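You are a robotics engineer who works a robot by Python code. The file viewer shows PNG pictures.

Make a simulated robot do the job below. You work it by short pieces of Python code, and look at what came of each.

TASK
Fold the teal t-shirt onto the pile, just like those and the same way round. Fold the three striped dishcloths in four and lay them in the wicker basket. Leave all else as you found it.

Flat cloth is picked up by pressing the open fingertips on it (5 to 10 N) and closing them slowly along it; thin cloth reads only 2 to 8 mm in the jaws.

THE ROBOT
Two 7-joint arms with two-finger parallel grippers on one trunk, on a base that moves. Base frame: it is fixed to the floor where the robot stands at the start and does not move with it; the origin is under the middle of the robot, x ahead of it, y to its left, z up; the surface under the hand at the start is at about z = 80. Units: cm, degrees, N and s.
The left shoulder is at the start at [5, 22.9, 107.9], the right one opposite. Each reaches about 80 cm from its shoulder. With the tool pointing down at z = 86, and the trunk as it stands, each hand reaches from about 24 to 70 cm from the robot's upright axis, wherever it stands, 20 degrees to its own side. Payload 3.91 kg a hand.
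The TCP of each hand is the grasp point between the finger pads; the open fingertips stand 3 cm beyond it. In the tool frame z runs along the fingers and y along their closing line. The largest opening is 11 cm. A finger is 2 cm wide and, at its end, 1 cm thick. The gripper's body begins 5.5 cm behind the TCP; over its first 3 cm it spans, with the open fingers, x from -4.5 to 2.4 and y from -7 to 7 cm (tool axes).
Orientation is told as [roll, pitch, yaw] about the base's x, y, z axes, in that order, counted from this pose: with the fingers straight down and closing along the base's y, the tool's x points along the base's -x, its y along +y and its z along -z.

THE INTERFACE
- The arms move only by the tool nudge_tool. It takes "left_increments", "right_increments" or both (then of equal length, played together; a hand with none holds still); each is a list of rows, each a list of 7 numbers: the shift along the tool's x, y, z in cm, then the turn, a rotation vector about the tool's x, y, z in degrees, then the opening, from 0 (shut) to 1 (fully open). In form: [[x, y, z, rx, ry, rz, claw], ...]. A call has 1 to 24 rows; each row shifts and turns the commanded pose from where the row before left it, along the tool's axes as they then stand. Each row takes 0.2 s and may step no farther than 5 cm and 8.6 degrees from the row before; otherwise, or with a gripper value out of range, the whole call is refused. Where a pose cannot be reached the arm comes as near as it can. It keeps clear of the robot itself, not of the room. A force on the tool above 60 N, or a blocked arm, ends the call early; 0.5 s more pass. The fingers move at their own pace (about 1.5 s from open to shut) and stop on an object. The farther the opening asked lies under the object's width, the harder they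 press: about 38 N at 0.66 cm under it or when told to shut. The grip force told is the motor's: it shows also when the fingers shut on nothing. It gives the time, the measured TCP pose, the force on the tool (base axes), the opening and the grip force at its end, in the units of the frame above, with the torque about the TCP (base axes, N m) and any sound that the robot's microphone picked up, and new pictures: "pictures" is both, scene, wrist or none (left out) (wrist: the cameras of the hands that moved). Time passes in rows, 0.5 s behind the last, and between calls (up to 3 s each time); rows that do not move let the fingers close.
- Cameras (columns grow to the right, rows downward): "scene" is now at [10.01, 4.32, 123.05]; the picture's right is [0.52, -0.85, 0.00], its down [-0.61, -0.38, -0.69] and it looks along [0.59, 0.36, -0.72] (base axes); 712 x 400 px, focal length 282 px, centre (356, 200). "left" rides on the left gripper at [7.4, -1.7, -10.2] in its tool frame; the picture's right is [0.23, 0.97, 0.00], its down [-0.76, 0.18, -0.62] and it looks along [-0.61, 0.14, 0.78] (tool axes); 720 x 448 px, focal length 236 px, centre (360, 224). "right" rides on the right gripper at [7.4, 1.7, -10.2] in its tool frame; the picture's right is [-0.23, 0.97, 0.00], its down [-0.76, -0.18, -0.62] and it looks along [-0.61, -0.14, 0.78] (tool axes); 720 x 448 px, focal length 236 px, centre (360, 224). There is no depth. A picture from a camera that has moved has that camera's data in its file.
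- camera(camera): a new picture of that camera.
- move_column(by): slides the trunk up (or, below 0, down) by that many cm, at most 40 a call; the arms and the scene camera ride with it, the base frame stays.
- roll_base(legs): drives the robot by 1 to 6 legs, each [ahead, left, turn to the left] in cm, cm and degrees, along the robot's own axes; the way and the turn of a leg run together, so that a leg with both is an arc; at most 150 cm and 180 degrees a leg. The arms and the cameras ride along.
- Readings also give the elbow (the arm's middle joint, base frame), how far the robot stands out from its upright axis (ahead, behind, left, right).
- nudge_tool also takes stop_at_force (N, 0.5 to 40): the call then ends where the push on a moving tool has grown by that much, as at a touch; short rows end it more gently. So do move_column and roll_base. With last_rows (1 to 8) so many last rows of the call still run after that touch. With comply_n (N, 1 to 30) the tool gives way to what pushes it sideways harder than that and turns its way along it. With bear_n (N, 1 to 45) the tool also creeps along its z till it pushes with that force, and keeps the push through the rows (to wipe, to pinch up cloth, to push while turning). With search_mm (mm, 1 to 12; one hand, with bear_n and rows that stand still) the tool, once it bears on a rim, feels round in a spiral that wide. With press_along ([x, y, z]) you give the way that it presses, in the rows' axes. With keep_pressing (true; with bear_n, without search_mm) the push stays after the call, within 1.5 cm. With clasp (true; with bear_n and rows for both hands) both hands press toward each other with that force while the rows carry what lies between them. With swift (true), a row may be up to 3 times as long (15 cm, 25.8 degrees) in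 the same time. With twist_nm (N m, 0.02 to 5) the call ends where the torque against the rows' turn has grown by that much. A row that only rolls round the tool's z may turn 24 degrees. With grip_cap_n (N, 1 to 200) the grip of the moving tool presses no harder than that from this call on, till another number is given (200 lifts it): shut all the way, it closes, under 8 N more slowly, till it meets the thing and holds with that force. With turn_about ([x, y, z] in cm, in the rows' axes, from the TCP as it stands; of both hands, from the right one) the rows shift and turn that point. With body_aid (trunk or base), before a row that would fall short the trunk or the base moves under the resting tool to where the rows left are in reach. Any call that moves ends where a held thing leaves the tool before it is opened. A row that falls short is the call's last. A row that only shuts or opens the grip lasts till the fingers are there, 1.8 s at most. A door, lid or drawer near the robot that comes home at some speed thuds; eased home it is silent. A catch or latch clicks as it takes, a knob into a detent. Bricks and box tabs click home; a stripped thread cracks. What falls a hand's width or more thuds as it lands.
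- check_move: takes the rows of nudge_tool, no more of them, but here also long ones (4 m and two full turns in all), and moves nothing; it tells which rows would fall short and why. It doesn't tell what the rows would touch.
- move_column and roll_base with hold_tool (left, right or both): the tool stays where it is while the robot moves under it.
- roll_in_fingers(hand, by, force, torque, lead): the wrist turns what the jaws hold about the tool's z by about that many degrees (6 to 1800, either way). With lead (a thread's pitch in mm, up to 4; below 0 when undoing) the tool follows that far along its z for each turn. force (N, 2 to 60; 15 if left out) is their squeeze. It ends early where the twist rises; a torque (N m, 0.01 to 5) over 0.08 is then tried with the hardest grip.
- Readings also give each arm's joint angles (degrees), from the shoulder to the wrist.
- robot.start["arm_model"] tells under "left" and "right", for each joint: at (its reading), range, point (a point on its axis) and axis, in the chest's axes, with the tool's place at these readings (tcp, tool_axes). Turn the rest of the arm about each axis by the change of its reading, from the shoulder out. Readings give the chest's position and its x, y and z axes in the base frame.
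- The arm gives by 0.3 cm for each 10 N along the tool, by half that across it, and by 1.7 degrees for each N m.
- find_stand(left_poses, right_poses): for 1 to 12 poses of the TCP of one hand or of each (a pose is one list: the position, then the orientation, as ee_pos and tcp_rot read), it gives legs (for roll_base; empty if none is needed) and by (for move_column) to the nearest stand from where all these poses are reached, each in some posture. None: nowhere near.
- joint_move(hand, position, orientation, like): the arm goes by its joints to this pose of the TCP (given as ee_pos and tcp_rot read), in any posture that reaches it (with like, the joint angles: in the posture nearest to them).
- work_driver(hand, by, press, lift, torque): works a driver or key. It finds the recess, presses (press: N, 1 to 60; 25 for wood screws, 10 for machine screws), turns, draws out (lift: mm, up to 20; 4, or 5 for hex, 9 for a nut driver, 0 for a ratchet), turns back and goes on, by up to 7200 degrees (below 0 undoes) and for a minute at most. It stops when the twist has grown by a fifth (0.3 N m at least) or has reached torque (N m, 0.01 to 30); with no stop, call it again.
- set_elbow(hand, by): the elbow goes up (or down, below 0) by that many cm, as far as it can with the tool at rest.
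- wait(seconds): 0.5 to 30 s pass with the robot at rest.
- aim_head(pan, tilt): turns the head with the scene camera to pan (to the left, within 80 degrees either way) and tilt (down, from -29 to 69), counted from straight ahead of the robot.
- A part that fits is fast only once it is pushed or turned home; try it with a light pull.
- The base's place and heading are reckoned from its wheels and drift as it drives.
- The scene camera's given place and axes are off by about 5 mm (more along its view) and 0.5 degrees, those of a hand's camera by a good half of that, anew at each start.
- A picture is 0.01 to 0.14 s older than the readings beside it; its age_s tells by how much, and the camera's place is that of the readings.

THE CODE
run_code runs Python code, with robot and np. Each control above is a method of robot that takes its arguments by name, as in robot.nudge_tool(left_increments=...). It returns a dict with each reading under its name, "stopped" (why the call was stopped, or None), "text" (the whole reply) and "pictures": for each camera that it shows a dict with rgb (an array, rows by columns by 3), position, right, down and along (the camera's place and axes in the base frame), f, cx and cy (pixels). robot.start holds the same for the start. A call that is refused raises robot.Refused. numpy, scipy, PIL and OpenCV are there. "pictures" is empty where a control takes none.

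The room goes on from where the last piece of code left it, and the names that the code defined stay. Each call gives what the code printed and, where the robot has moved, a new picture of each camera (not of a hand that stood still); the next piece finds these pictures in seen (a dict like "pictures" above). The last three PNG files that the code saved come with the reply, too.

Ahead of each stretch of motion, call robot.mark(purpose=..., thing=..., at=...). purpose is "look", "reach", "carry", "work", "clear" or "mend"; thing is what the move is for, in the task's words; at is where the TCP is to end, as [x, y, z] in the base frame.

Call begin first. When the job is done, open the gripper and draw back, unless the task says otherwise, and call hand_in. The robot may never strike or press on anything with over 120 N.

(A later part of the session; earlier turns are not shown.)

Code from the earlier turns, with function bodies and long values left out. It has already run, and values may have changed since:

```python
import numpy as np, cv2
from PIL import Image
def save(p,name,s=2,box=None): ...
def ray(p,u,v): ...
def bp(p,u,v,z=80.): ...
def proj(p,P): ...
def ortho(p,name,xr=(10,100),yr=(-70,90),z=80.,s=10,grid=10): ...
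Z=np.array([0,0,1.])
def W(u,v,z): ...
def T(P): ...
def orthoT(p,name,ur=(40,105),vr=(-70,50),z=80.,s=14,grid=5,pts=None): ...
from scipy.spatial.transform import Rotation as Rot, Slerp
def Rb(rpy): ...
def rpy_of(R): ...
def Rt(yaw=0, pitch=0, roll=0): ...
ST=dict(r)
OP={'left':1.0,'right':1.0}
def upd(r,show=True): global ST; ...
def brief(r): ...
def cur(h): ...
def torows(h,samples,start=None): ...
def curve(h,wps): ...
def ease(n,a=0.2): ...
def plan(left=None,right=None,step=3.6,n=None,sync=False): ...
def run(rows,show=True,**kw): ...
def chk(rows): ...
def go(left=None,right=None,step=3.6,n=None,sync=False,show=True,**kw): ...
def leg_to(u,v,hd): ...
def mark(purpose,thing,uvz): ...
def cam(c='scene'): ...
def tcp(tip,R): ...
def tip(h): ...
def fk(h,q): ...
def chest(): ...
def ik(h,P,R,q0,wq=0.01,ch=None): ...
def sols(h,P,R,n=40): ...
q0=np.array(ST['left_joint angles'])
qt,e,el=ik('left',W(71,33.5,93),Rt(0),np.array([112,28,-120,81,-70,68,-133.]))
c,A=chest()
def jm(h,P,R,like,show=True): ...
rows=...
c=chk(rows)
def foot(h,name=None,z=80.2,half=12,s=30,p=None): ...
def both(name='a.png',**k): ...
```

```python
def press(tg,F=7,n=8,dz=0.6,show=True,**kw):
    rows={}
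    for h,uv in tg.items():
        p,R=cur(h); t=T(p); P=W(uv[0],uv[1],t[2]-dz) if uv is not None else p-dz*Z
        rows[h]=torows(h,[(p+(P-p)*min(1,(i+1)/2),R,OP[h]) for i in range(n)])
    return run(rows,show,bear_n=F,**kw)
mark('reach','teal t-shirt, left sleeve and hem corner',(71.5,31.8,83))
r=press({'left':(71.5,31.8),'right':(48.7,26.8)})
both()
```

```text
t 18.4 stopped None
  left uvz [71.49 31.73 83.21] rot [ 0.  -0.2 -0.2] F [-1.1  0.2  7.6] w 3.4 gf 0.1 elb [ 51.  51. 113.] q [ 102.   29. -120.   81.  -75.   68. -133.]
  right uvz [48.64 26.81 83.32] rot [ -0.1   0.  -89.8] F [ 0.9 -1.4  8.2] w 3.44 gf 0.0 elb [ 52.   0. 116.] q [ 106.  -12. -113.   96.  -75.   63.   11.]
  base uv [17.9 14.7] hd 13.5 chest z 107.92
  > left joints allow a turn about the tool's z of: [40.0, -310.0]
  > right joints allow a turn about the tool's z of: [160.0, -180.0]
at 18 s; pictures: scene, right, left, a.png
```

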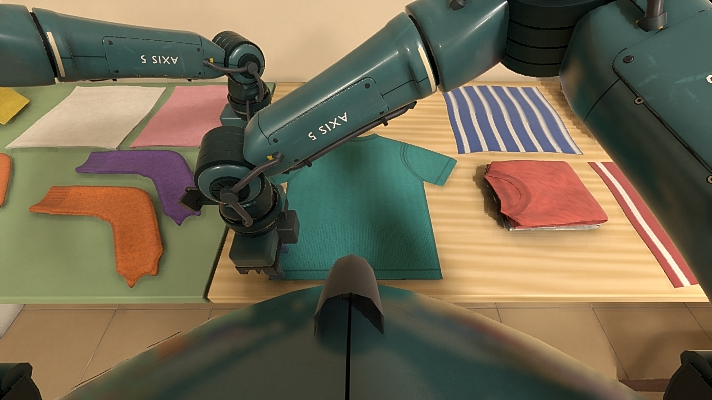

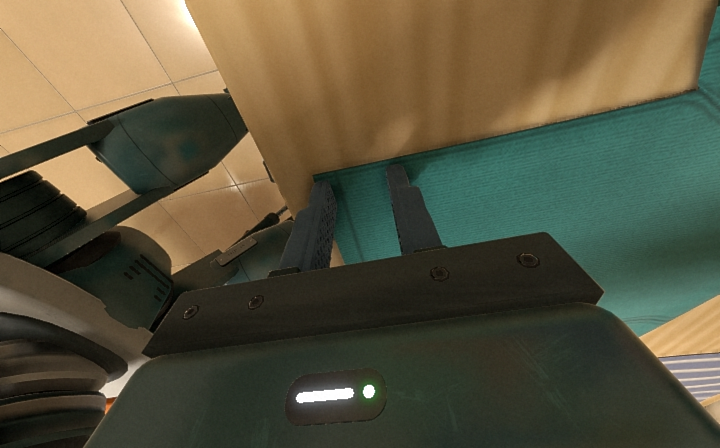

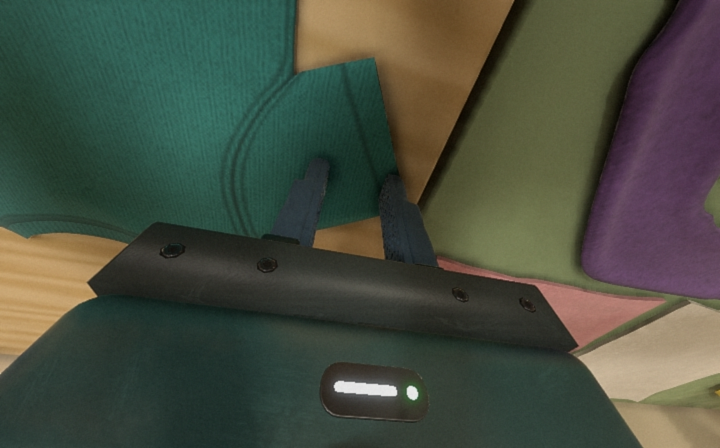

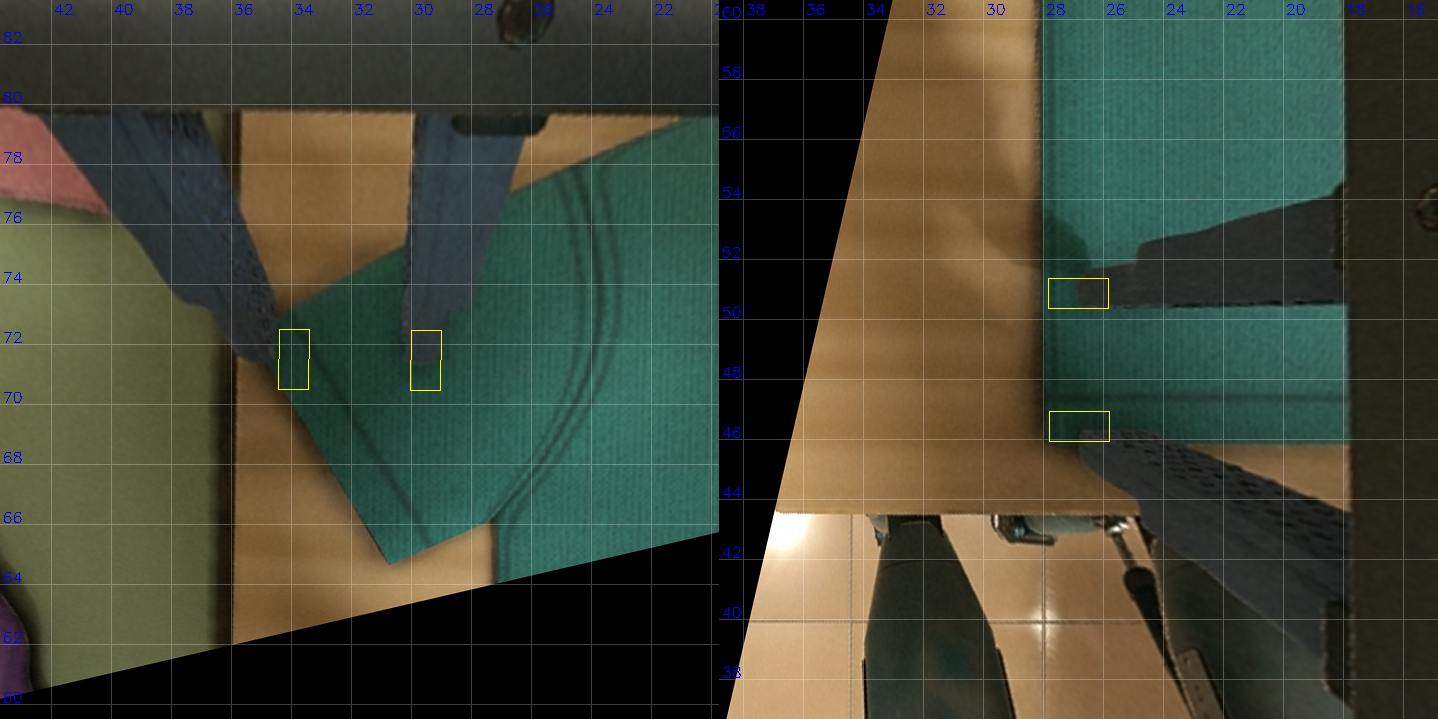

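```python
def pinch(keep,F=7,n=None,show=True,**kw):
    # keep: hand -> (du,dv) unit direction toward the finger that stays put (scaled by the share)
    rows={}; n=n or int(max(OP[h] for h in keep)*11/0.42)
    for h,d in keep.items():
        p,R=cur(h); w=OP[h]*11; D=W(d[0],d[1],0)
        sm=[(p+D*min(w*(i+1)/n,w-0.4)/2,R,OP[h]*(1-(i+1)/n)) for i in range(n)]
        sm+= [sm[-1]]*2
        rows[h]=torows(h,sm)
    return run(rows,show,bear_n=F,**kw)
def foot(h,name=None,z=80.2,half=12,s=30,p=None):
    p=p or cam(h); c=tip(h); ur=(c[0]-half,c[0]+half); vr=(c[1]-half,c[1]+half)
    im=orthoT(p,None,ur=ur,vr=vr,z=z,s=s,grid=2)
    P,R=cur(h); w=ST[h+'_gripper_width']
    for sg in(1,-1):
        q=[T(P+R@np.array([x,sg*y,3])) for x,y in((-1,w/2),(1,w/2),(1,w/2+1),(-1,w/2+1))]
        cv2.polylines(im,[np.array([[(vr[1]-a[1])*s,(ur[1]-a[0])*s] for a in q],np.int32)],True,(255,255,0),1)
    if name: Image.fromarray(im).save(name)
    return im
def zoom(name='z.png',hs=('left','right'),box=(240,70,480,280),s=3.5,gamma=0.7):
    ims=[]
    for h in hs:
        a=cam(h)['rgb'][box[1]:box[3],box[0]:box[2]].astype(float)/255
        ims.append(cv2.resize((a**gamma*255).astype(np.uint8),None,fx=s,fy=s,interpolation=cv2.INTER_CUBIC))
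    Image.fromarray(np.hstack(ims)).save(name)
mark('work','teal t-shirt, pinch the left side',(71.5,30.3,83.2))
r=pinch({'left':(0,-1),'right':(1,0)})
zoom()
```

```text
t 25.4 stopped None
  left uvz [71.52 30.24 83.22] rot [ 0.1 -0.5 -0.2] F [0.6 1.2 6.5] w 0.44 gf 11.3 elb [ 51.  50. 113.] q [ 102.   27. -119.   81.  -76.   68. -131.]
  right uvz [50.09 26.85 83.3 ] rot [ -0.1   0.  -89.8] F [-0.8  0.9  7.2] w 0.41 gf 7.8 elb [ 52.  -0. 115.] q [ 105.  -12. -113.   94.  -75.   64.    8.]
  base uv [17.9 14.7] hd 13.5 chest z 107.91
  > left joints allow a turn about the tool's z of: [40.0, -310.0]
  > right joints allow a turn about the tool's z of: [160.0, -180.0]
at 25 s; pictures: scene, right, left, z.png
```

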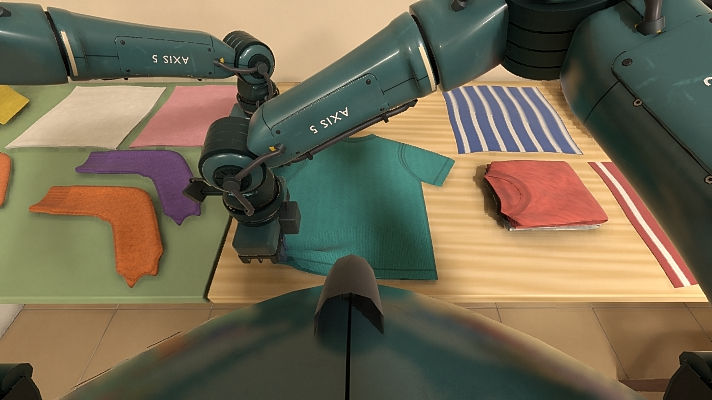

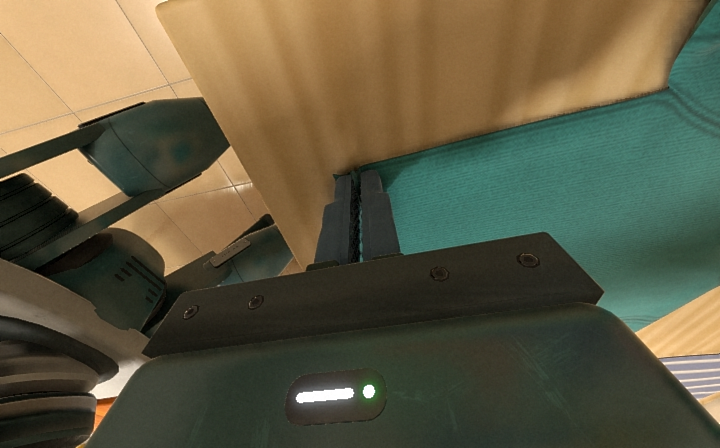

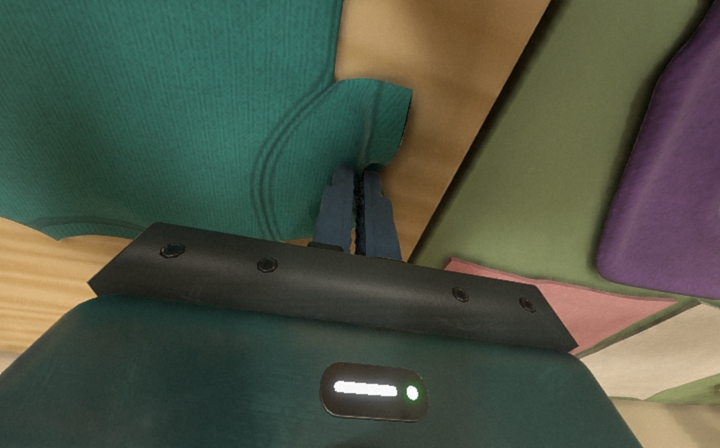

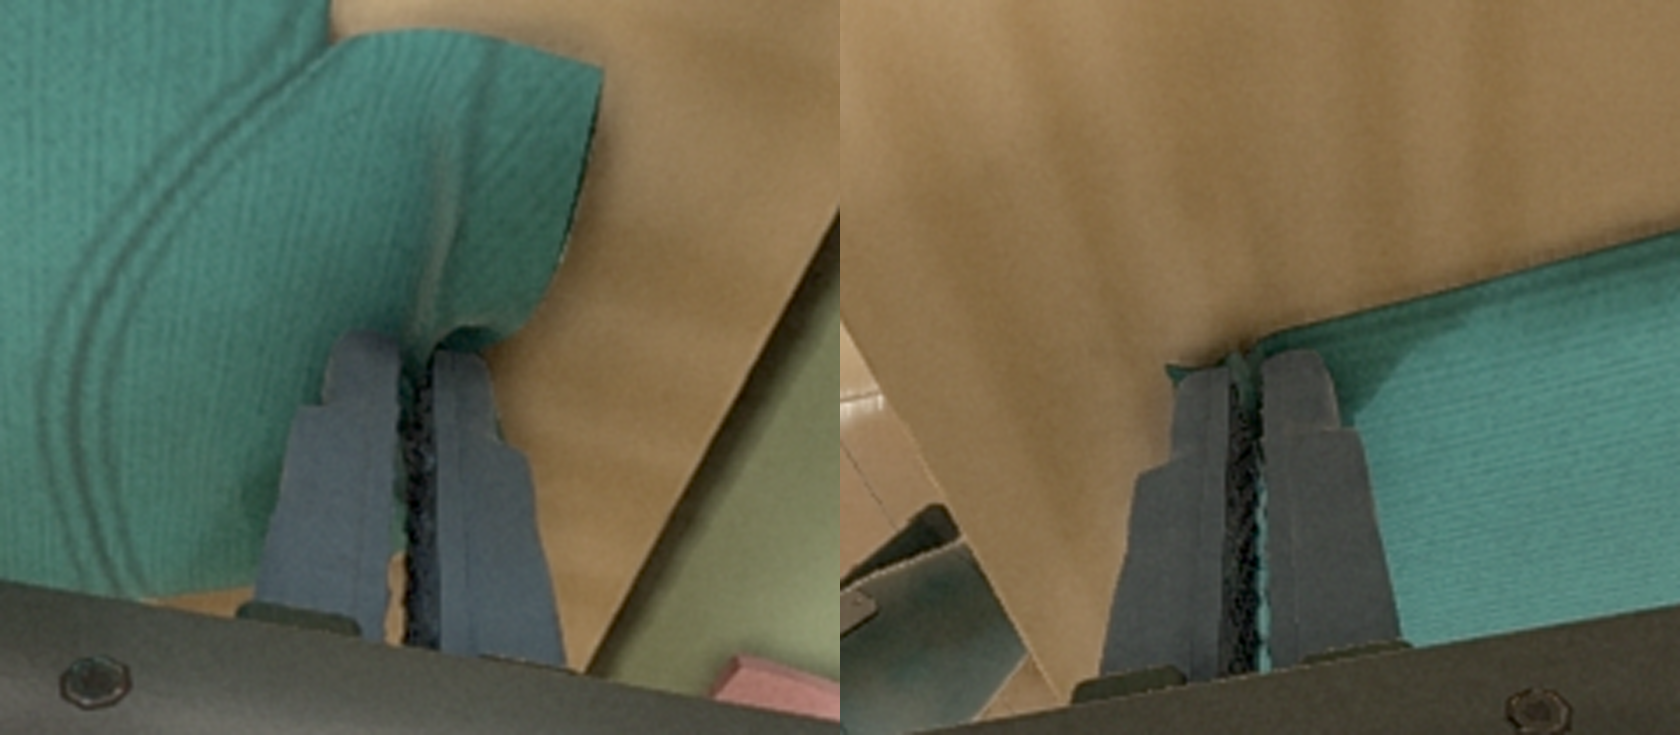

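```python
orthoT(cam(),'a.png',ur=(40,90),vr=(-15,45),s=20)
both('b.png',half=18,s=20)
```

```text
at 25 s; pictures: a.png, b.png
```

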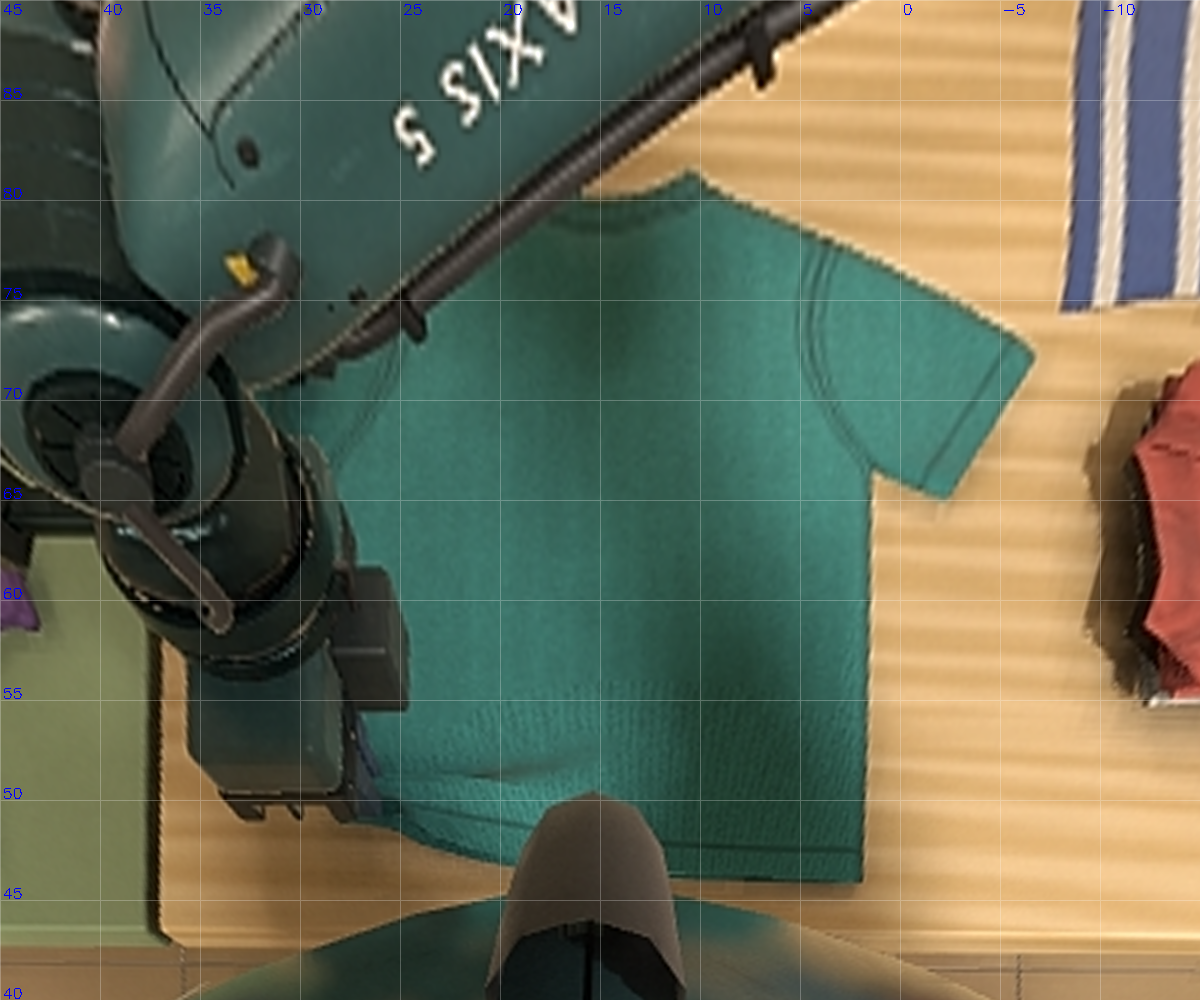

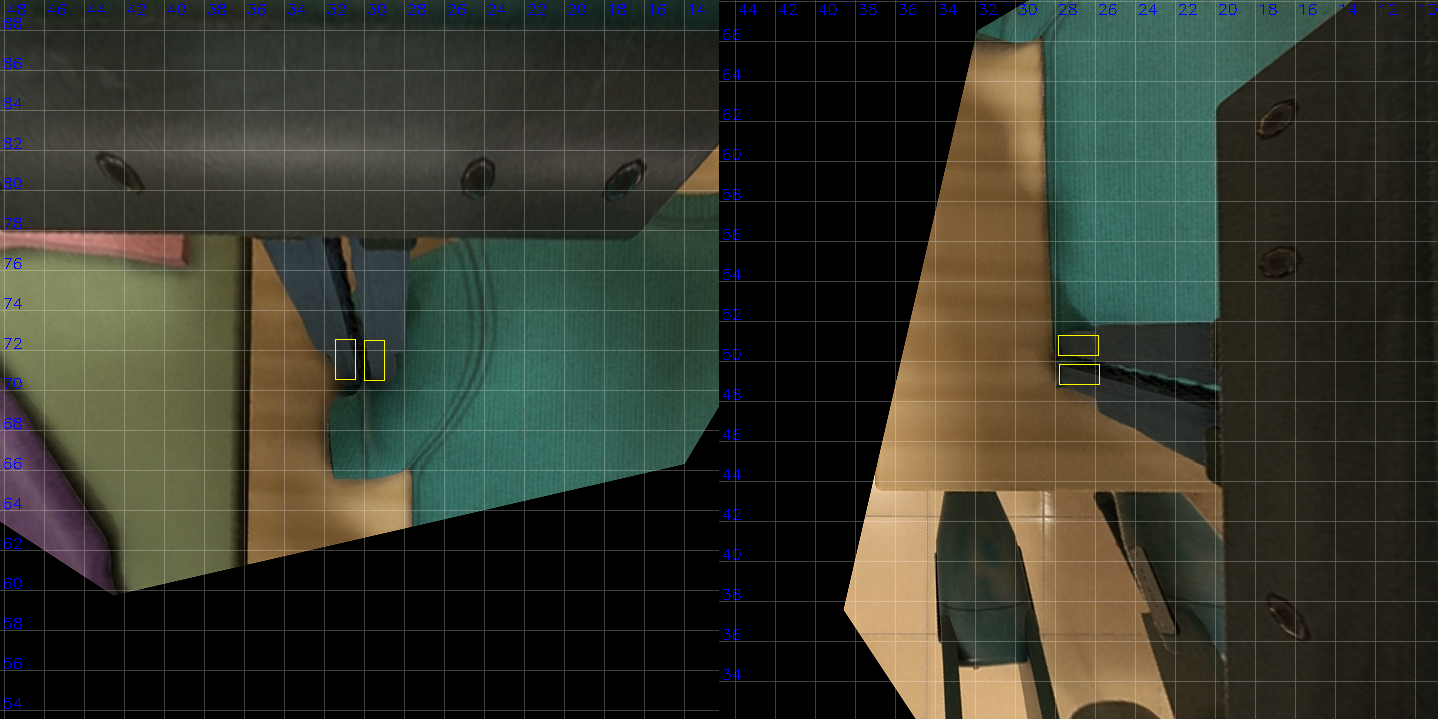

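```python
def arc(h,end,H,Rend,n,r0=0.0,pw=1.0):
    # the fingertips go on a half ellipse from where they are to end (u,v,z)
    p0=tip(h); _,R=cur(h); end=np.array(end,float); sl=Slerp([0,1],Rot.from_matrix(np.array([R,Rend]))); sm=[]
    for s in ease(n,0.15):
        a=np.pi*s; f=(1-np.cos(a))/2; f=pw*f+(1-pw)*s
        q=p0+(end-p0)*f+np.array([0,0,H*np.sin(a)])
        Q=sl(np.clip((s-r0)/(1-r0),0,1)).as_matrix()
        sm.append((W(*q)-3*Q[:,2],Q,OP[h]))
    return torows(h,sm)
rows={'left':arc('left',(71.3,13.8,81.3),6.3,Rt(0,0,20),16,pw=0.8),'right':arc('right',(50.0,17.7,81.6),3.2,Rt(-90,0,45),16,pw=0.8)}
c=chk(rows)
if 'every row' in c['text']:
    mark('work','teal t-shirt, fold the left side in',(71.3,12.8,84.1))
    run(rows); zoom(); orthoT(cam(),'a.png',ur=(40,90),vr=(-15,45),s=20)
```

```text
rows 16 | every row is in reach
t 28.9 stopped None
  left uvz [71.32 12.8  83.65] rot [20.2  0.5  0.4] F [-0.4 -0.2  0.3] w 0.41 gf 10.7 elb [ 53.  28. 110.] q [  95.  -14. -120.   44.  -75.   89. -125.]
  right uvz [50.09 15.6  83.7 ] rot [  0.2  45.2 -89.9] F [0.3 1.3 4.5] w 0.41 gf 7.5 elb [ 49. -25. 110.] q [  95.   36. -120.  127. -106.   21.    3.]
  base uv [17.9 14.7] hd 13.5 chest z 108.07
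  > left joints allow a turn about the tool's z of: [40.0, -300.0]
  > right joints allow a turn about the tool's z of: [180.0, -240.0]
at 29 s; pictures: scene, right, left, z.png, a.png
```

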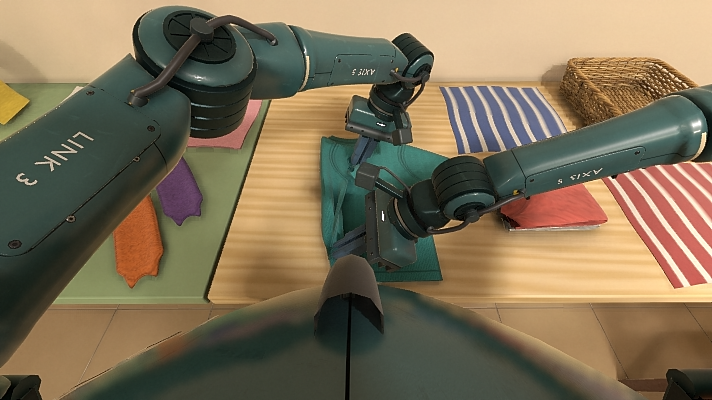

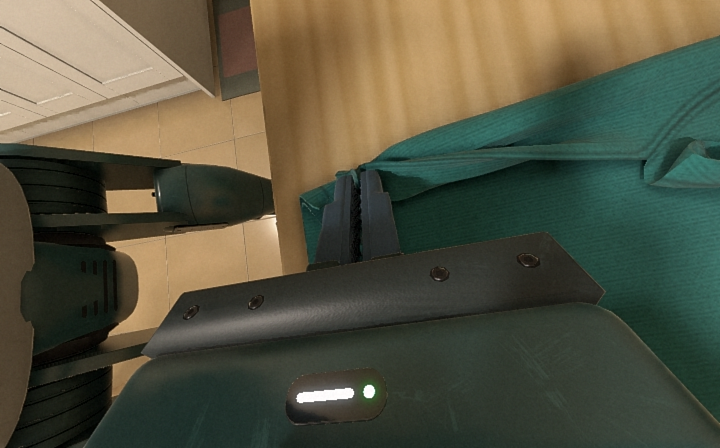

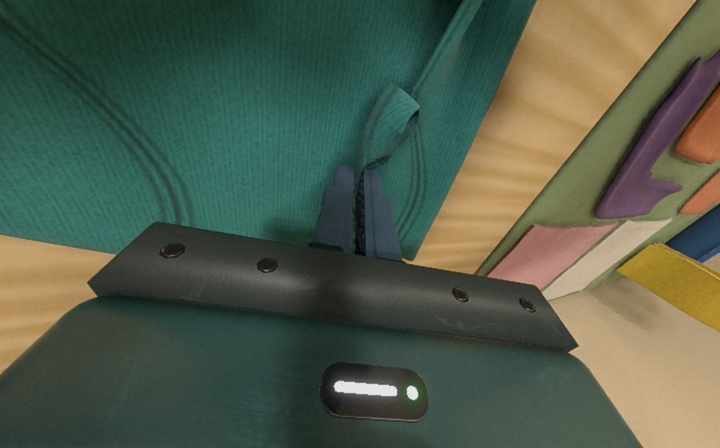

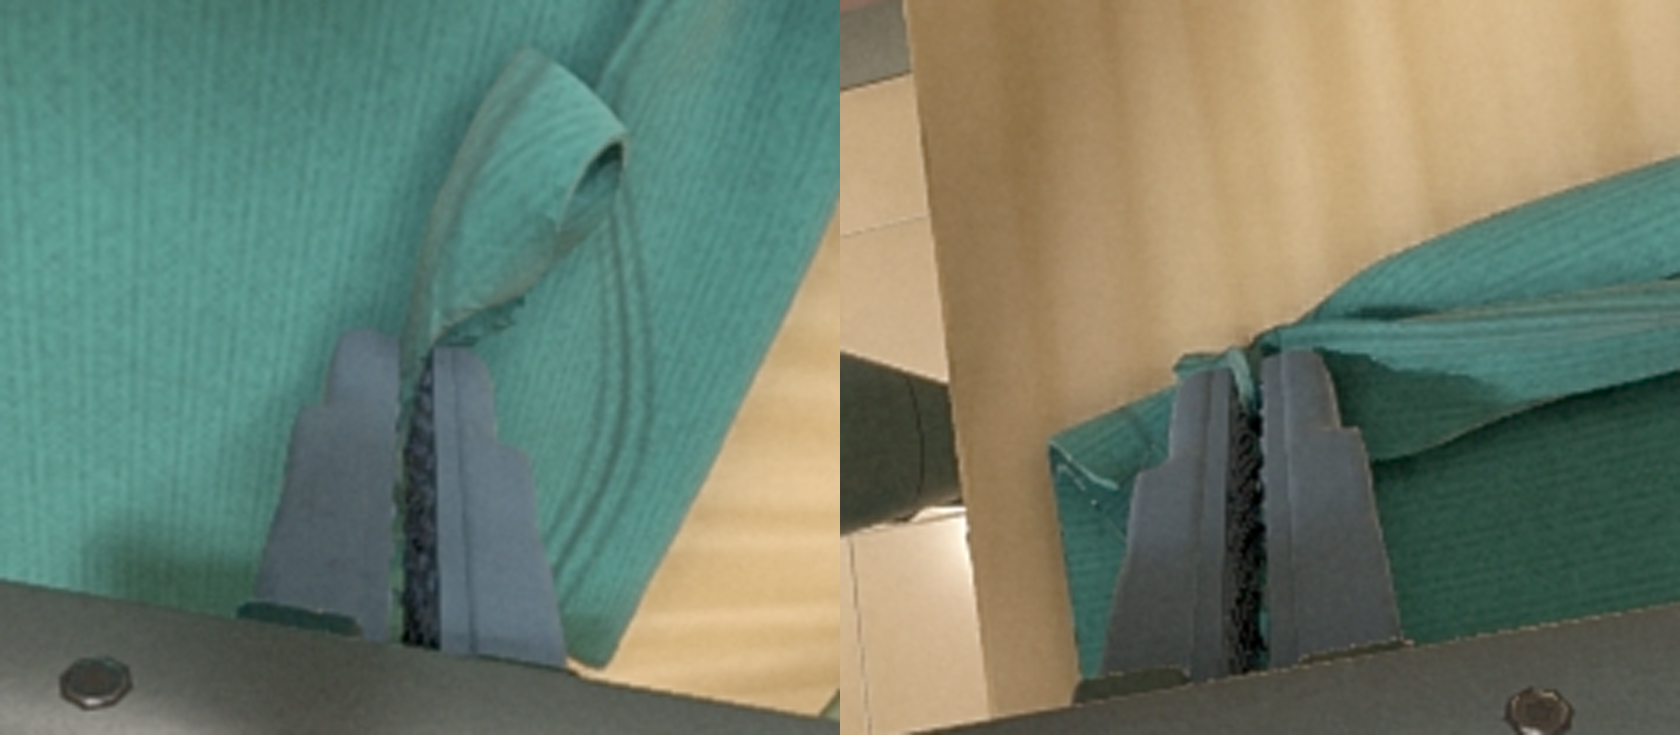

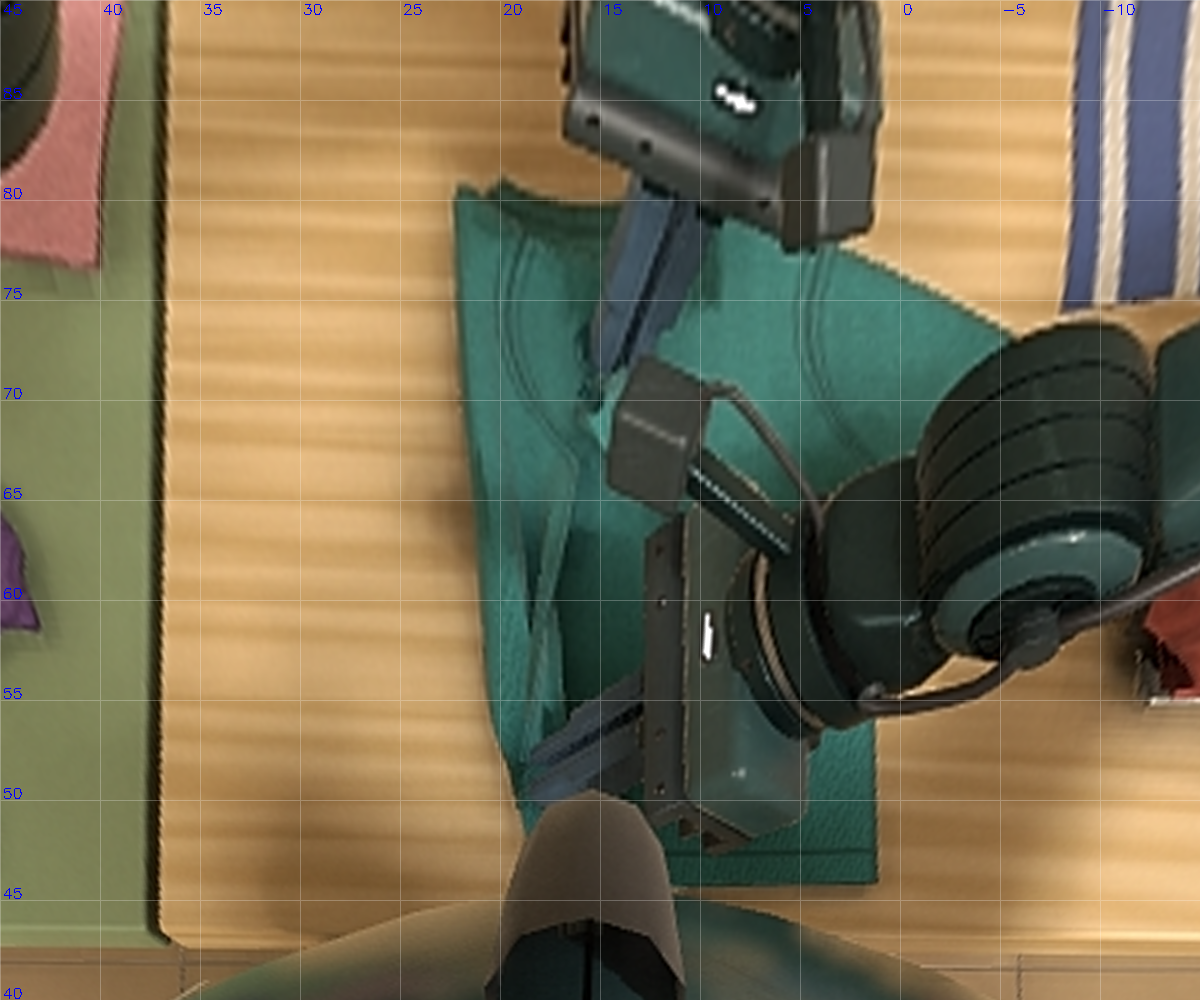

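```python
mark('clear','teal t-shirt, left sleeve',(71.3,11.5,84.6))
R=Rt(0,0,20)
sm=[(W(*tcp((71.3,13.8-0.4*i,81.3+0.15*i),R)),R,(0.4+0.9*i)/11) for i in (1,2,3,4)]
run({'left':torows('left',sm)})
zoom(hs=('left',),box=(200,40,520,280),s=4)
```

```text
t 30.2 stopped None
  left uvz [71.24 11.08 84.7 ] rot [19.7 -0.1 -0.2] F [ 0.2  0.3 -0.2] w 4.0 gf 0.1 elb [ 52.  27. 110.] q [  95.  -17. -119.   41.  -74.   90. -125.]
  right uvz [50.08 15.57 83.69] rot [  0.2  45.3 -89.9] F [0.2 1.9 4.1] w 0.41 gf 7.3 elb [ 49. -25. 109.] q [  95.   37. -120.  127. -105.   21.    3.]
  base uv [17.9 14.7] hd 13.5 chest z 108.06
  > left joints allow a turn about the tool's z of: [40.0, -300.0]
at 30 s; pictures: scene, left, z.png
```

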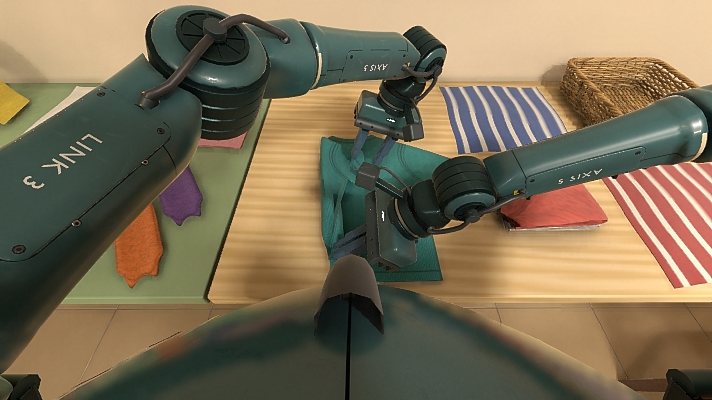

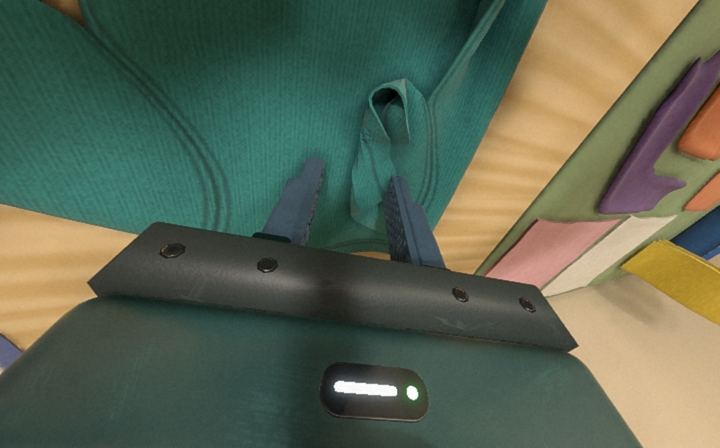

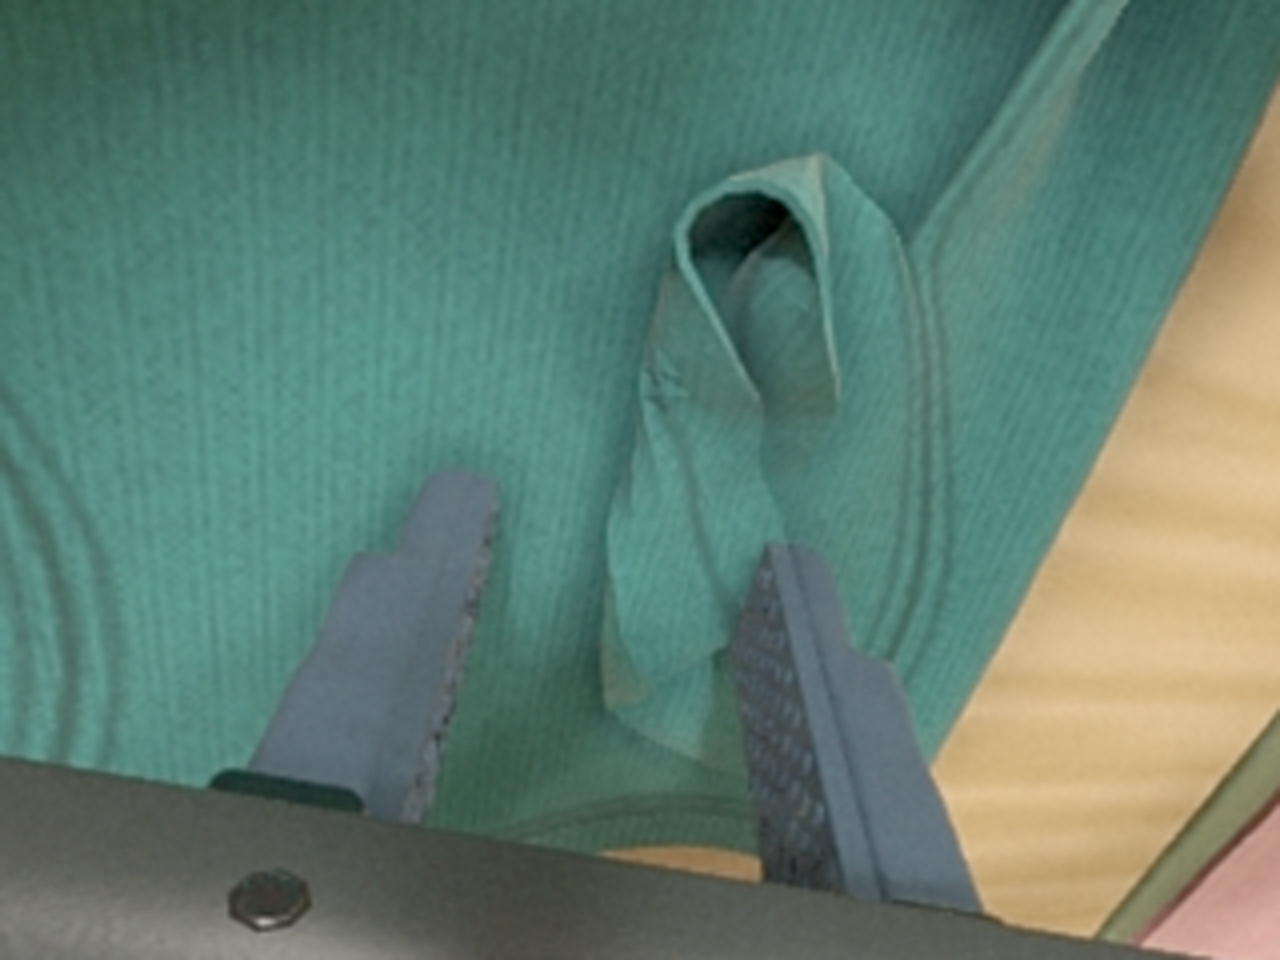

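```python
a=foot('left',None,z=81,half=10,s=40); b=foot('right',None,z=80.8,half=10,s=40)
Image.fromarray(np.hstack([a[:799,:799],b[:799,:799]])).save('a.png')
save(cam(),'b.png',7,(300,120,420,280))
```

```text
at 30 s; pictures: a.png, b.png
```

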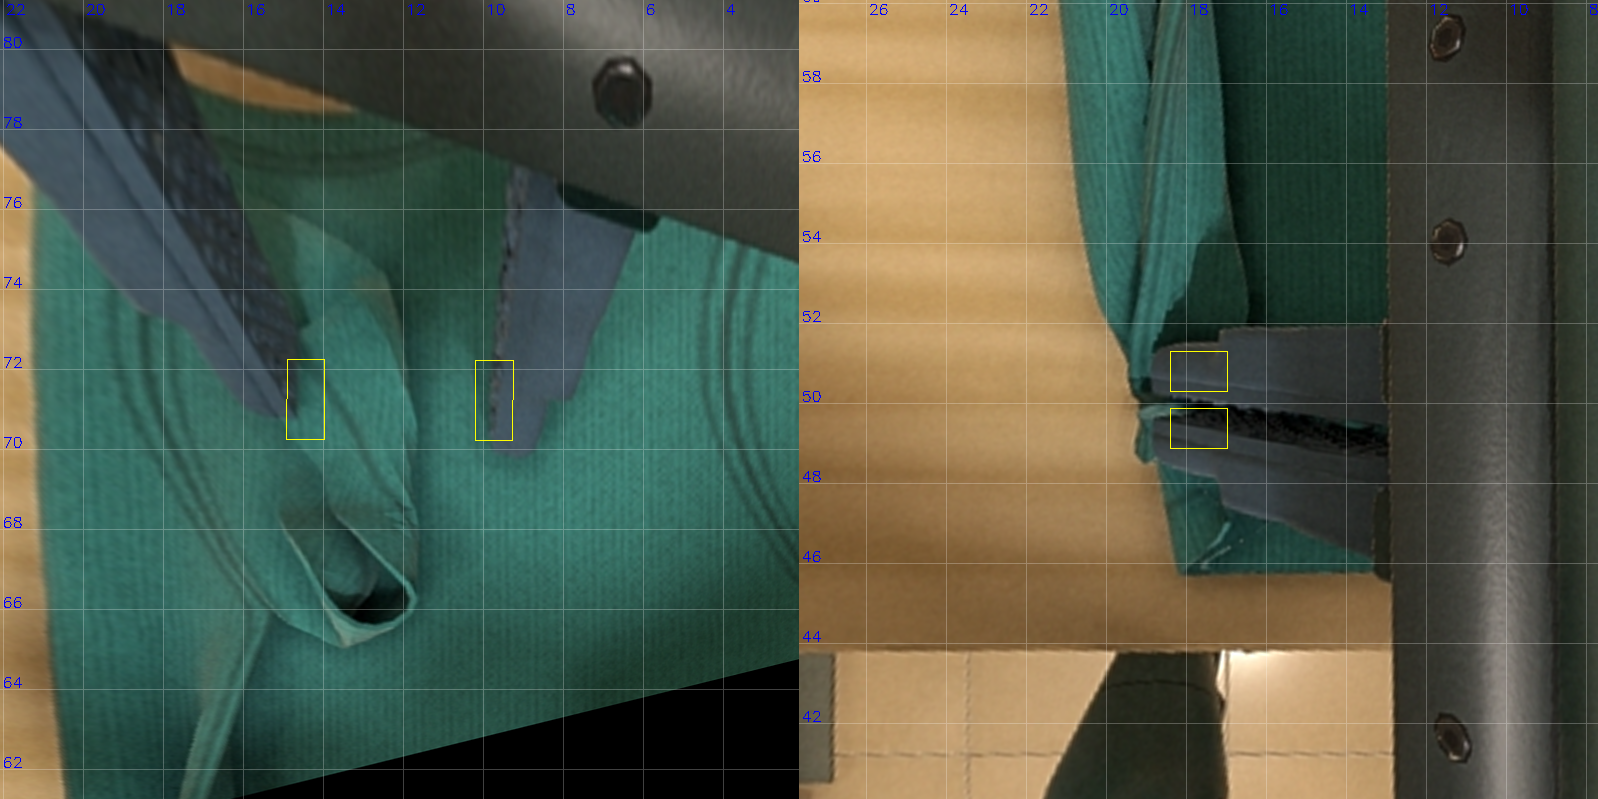

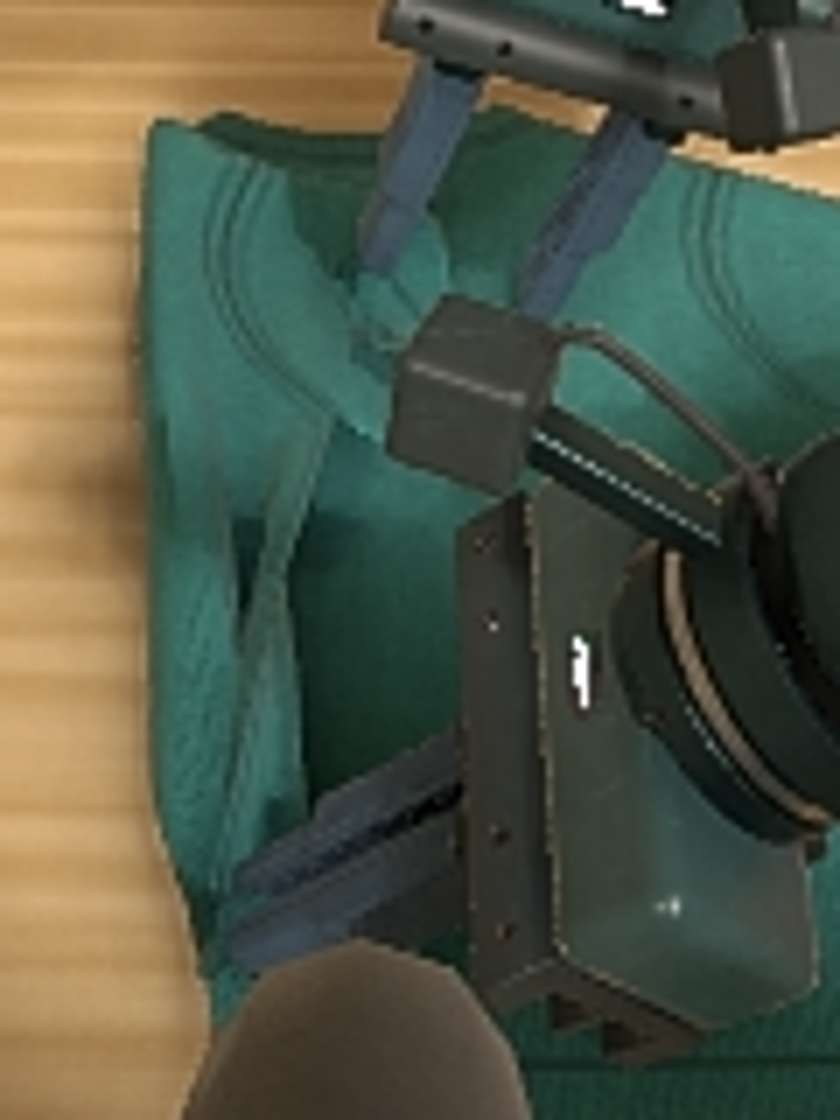

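```python
R=Rt(0,0,-8)
rows=plan(left=[(tcp((70.6,13.4,82.6),Rt(0,0,2)),Rt(0,0,2),6),(tcp((70.2,13.4,81.35),R),R,6),(tcp((70.2,11.5,81.3),R),R,6),(tcp((70.2,5.5,81.3),R),R,6),(tcp((70.2,4.5,84),R),R,6)],step=1.5)
c=chk(rows)
if 'every row' in c['text']:
    mark('mend','teal t-shirt, curled left cuff',(70.2,5,87))
    run(rows); zoom(hs=('left',),box=(240,40,560,280),s=4)
```

```text
rows 22 | every row is in reach
t 35.0 stopped None
  left uvz [70.26  4.97 86.98] rot [-7.7 -0.1 -0.1] F [-0.2  0.  -0.1] w 6.07 gf 0.1 elb [ 54.  32. 111.] q [  97.   -7. -108.   55.  -69.   72. -122.]
  right uvz [50.08 15.57 83.69] rot [  0.2  45.3 -89.9] F [0.  1.4 4.3] w 0.41 gf 7.4 elb [ 49. -25. 109.] q [  96.   37. -120.  127. -105.   21.    3.]
  base uv [17.9 14.7] hd 13.5 chest z 107.89
  > left joints allow a turn about the tool's z of: [50.0, -310.0]
at 35 s; pictures: scene, left, z.png
```

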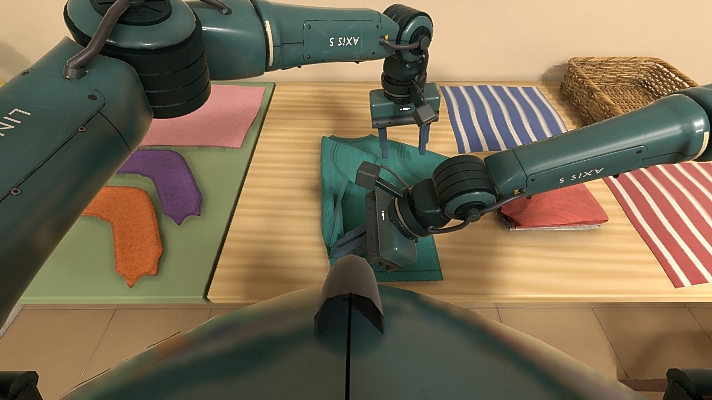

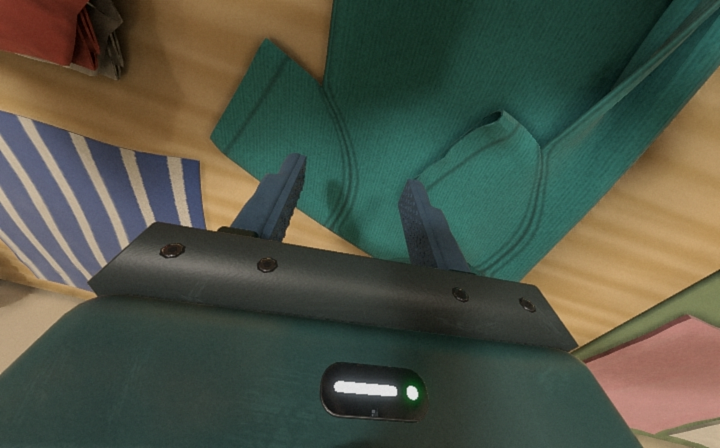

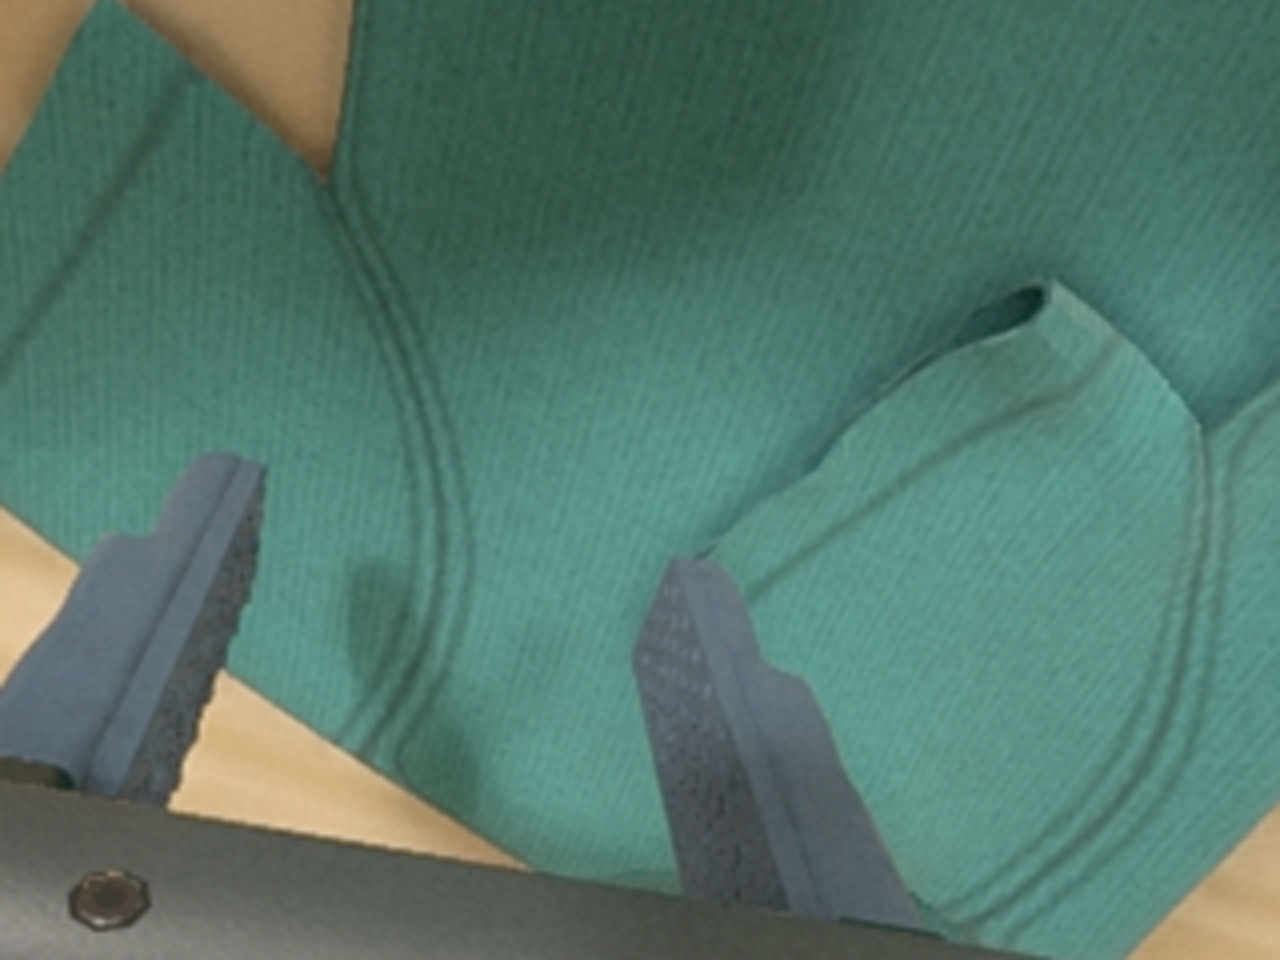

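```python
def hold(h,n,o=None): return [[0.,0.,0.,0.,0.,0.,float(OP[h] if o is None else o)]]*n
def merge(**seq):
    n=max(len(v) for v in seq.values())
    return {h:v+[[0.,0.,0.,0.,0.,0.,v[-1][6]]]*(n-len(v)) for h,v in seq.items()}
lr=plan(left=[((69,16,93),Rt(0),4),((60,45,96),Rt(0),2.4)],step=4.2)['left']
rr=hold('right',9)+arc('right',(50.1,27.3,80.65),2.2,Rt(-90),11,pw=0.6)
rows=merge(left=lr,right=rr)
c=chk(rows)
if 'every row' in c['text']:
    mark('mend','teal t-shirt, left hem corner',(50.1,27.3,83.65))
    run(rows); zoom(hs=('right',),box=(240,40,720,280),s=3)
```

```text
rows 20 | every row is in reach
t 39.4 stopped None
  left uvz [59.98 45.01 95.93] rot [-0.3 -0.1  0.3] F [-0.3 -0.  -0.2] w 2.29 gf 0.0 elb [ 37.  65. 116.] q [ 123.   63. -118.  111.  -76.   87. -136.]
  right uvz [50.1  27.25 83.46] rot [ -0.2  -0.4 -90. ] F [ 0.4 -0.3  0.3] w 0.41 gf 7.4 elb [ 52.   0. 115.] q [ 104.  -12. -112.   93.  -75.   65.    8.]
  base uv [17.9 14.7] hd 13.5 chest z 108.1
  > left joints allow a turn about the tool's z of: [30.0, -310.0]
  > right joints allow a turn about the tool's z of: [160.0, -180.0]
at 39 s; pictures: scene, right, left, z.png
```

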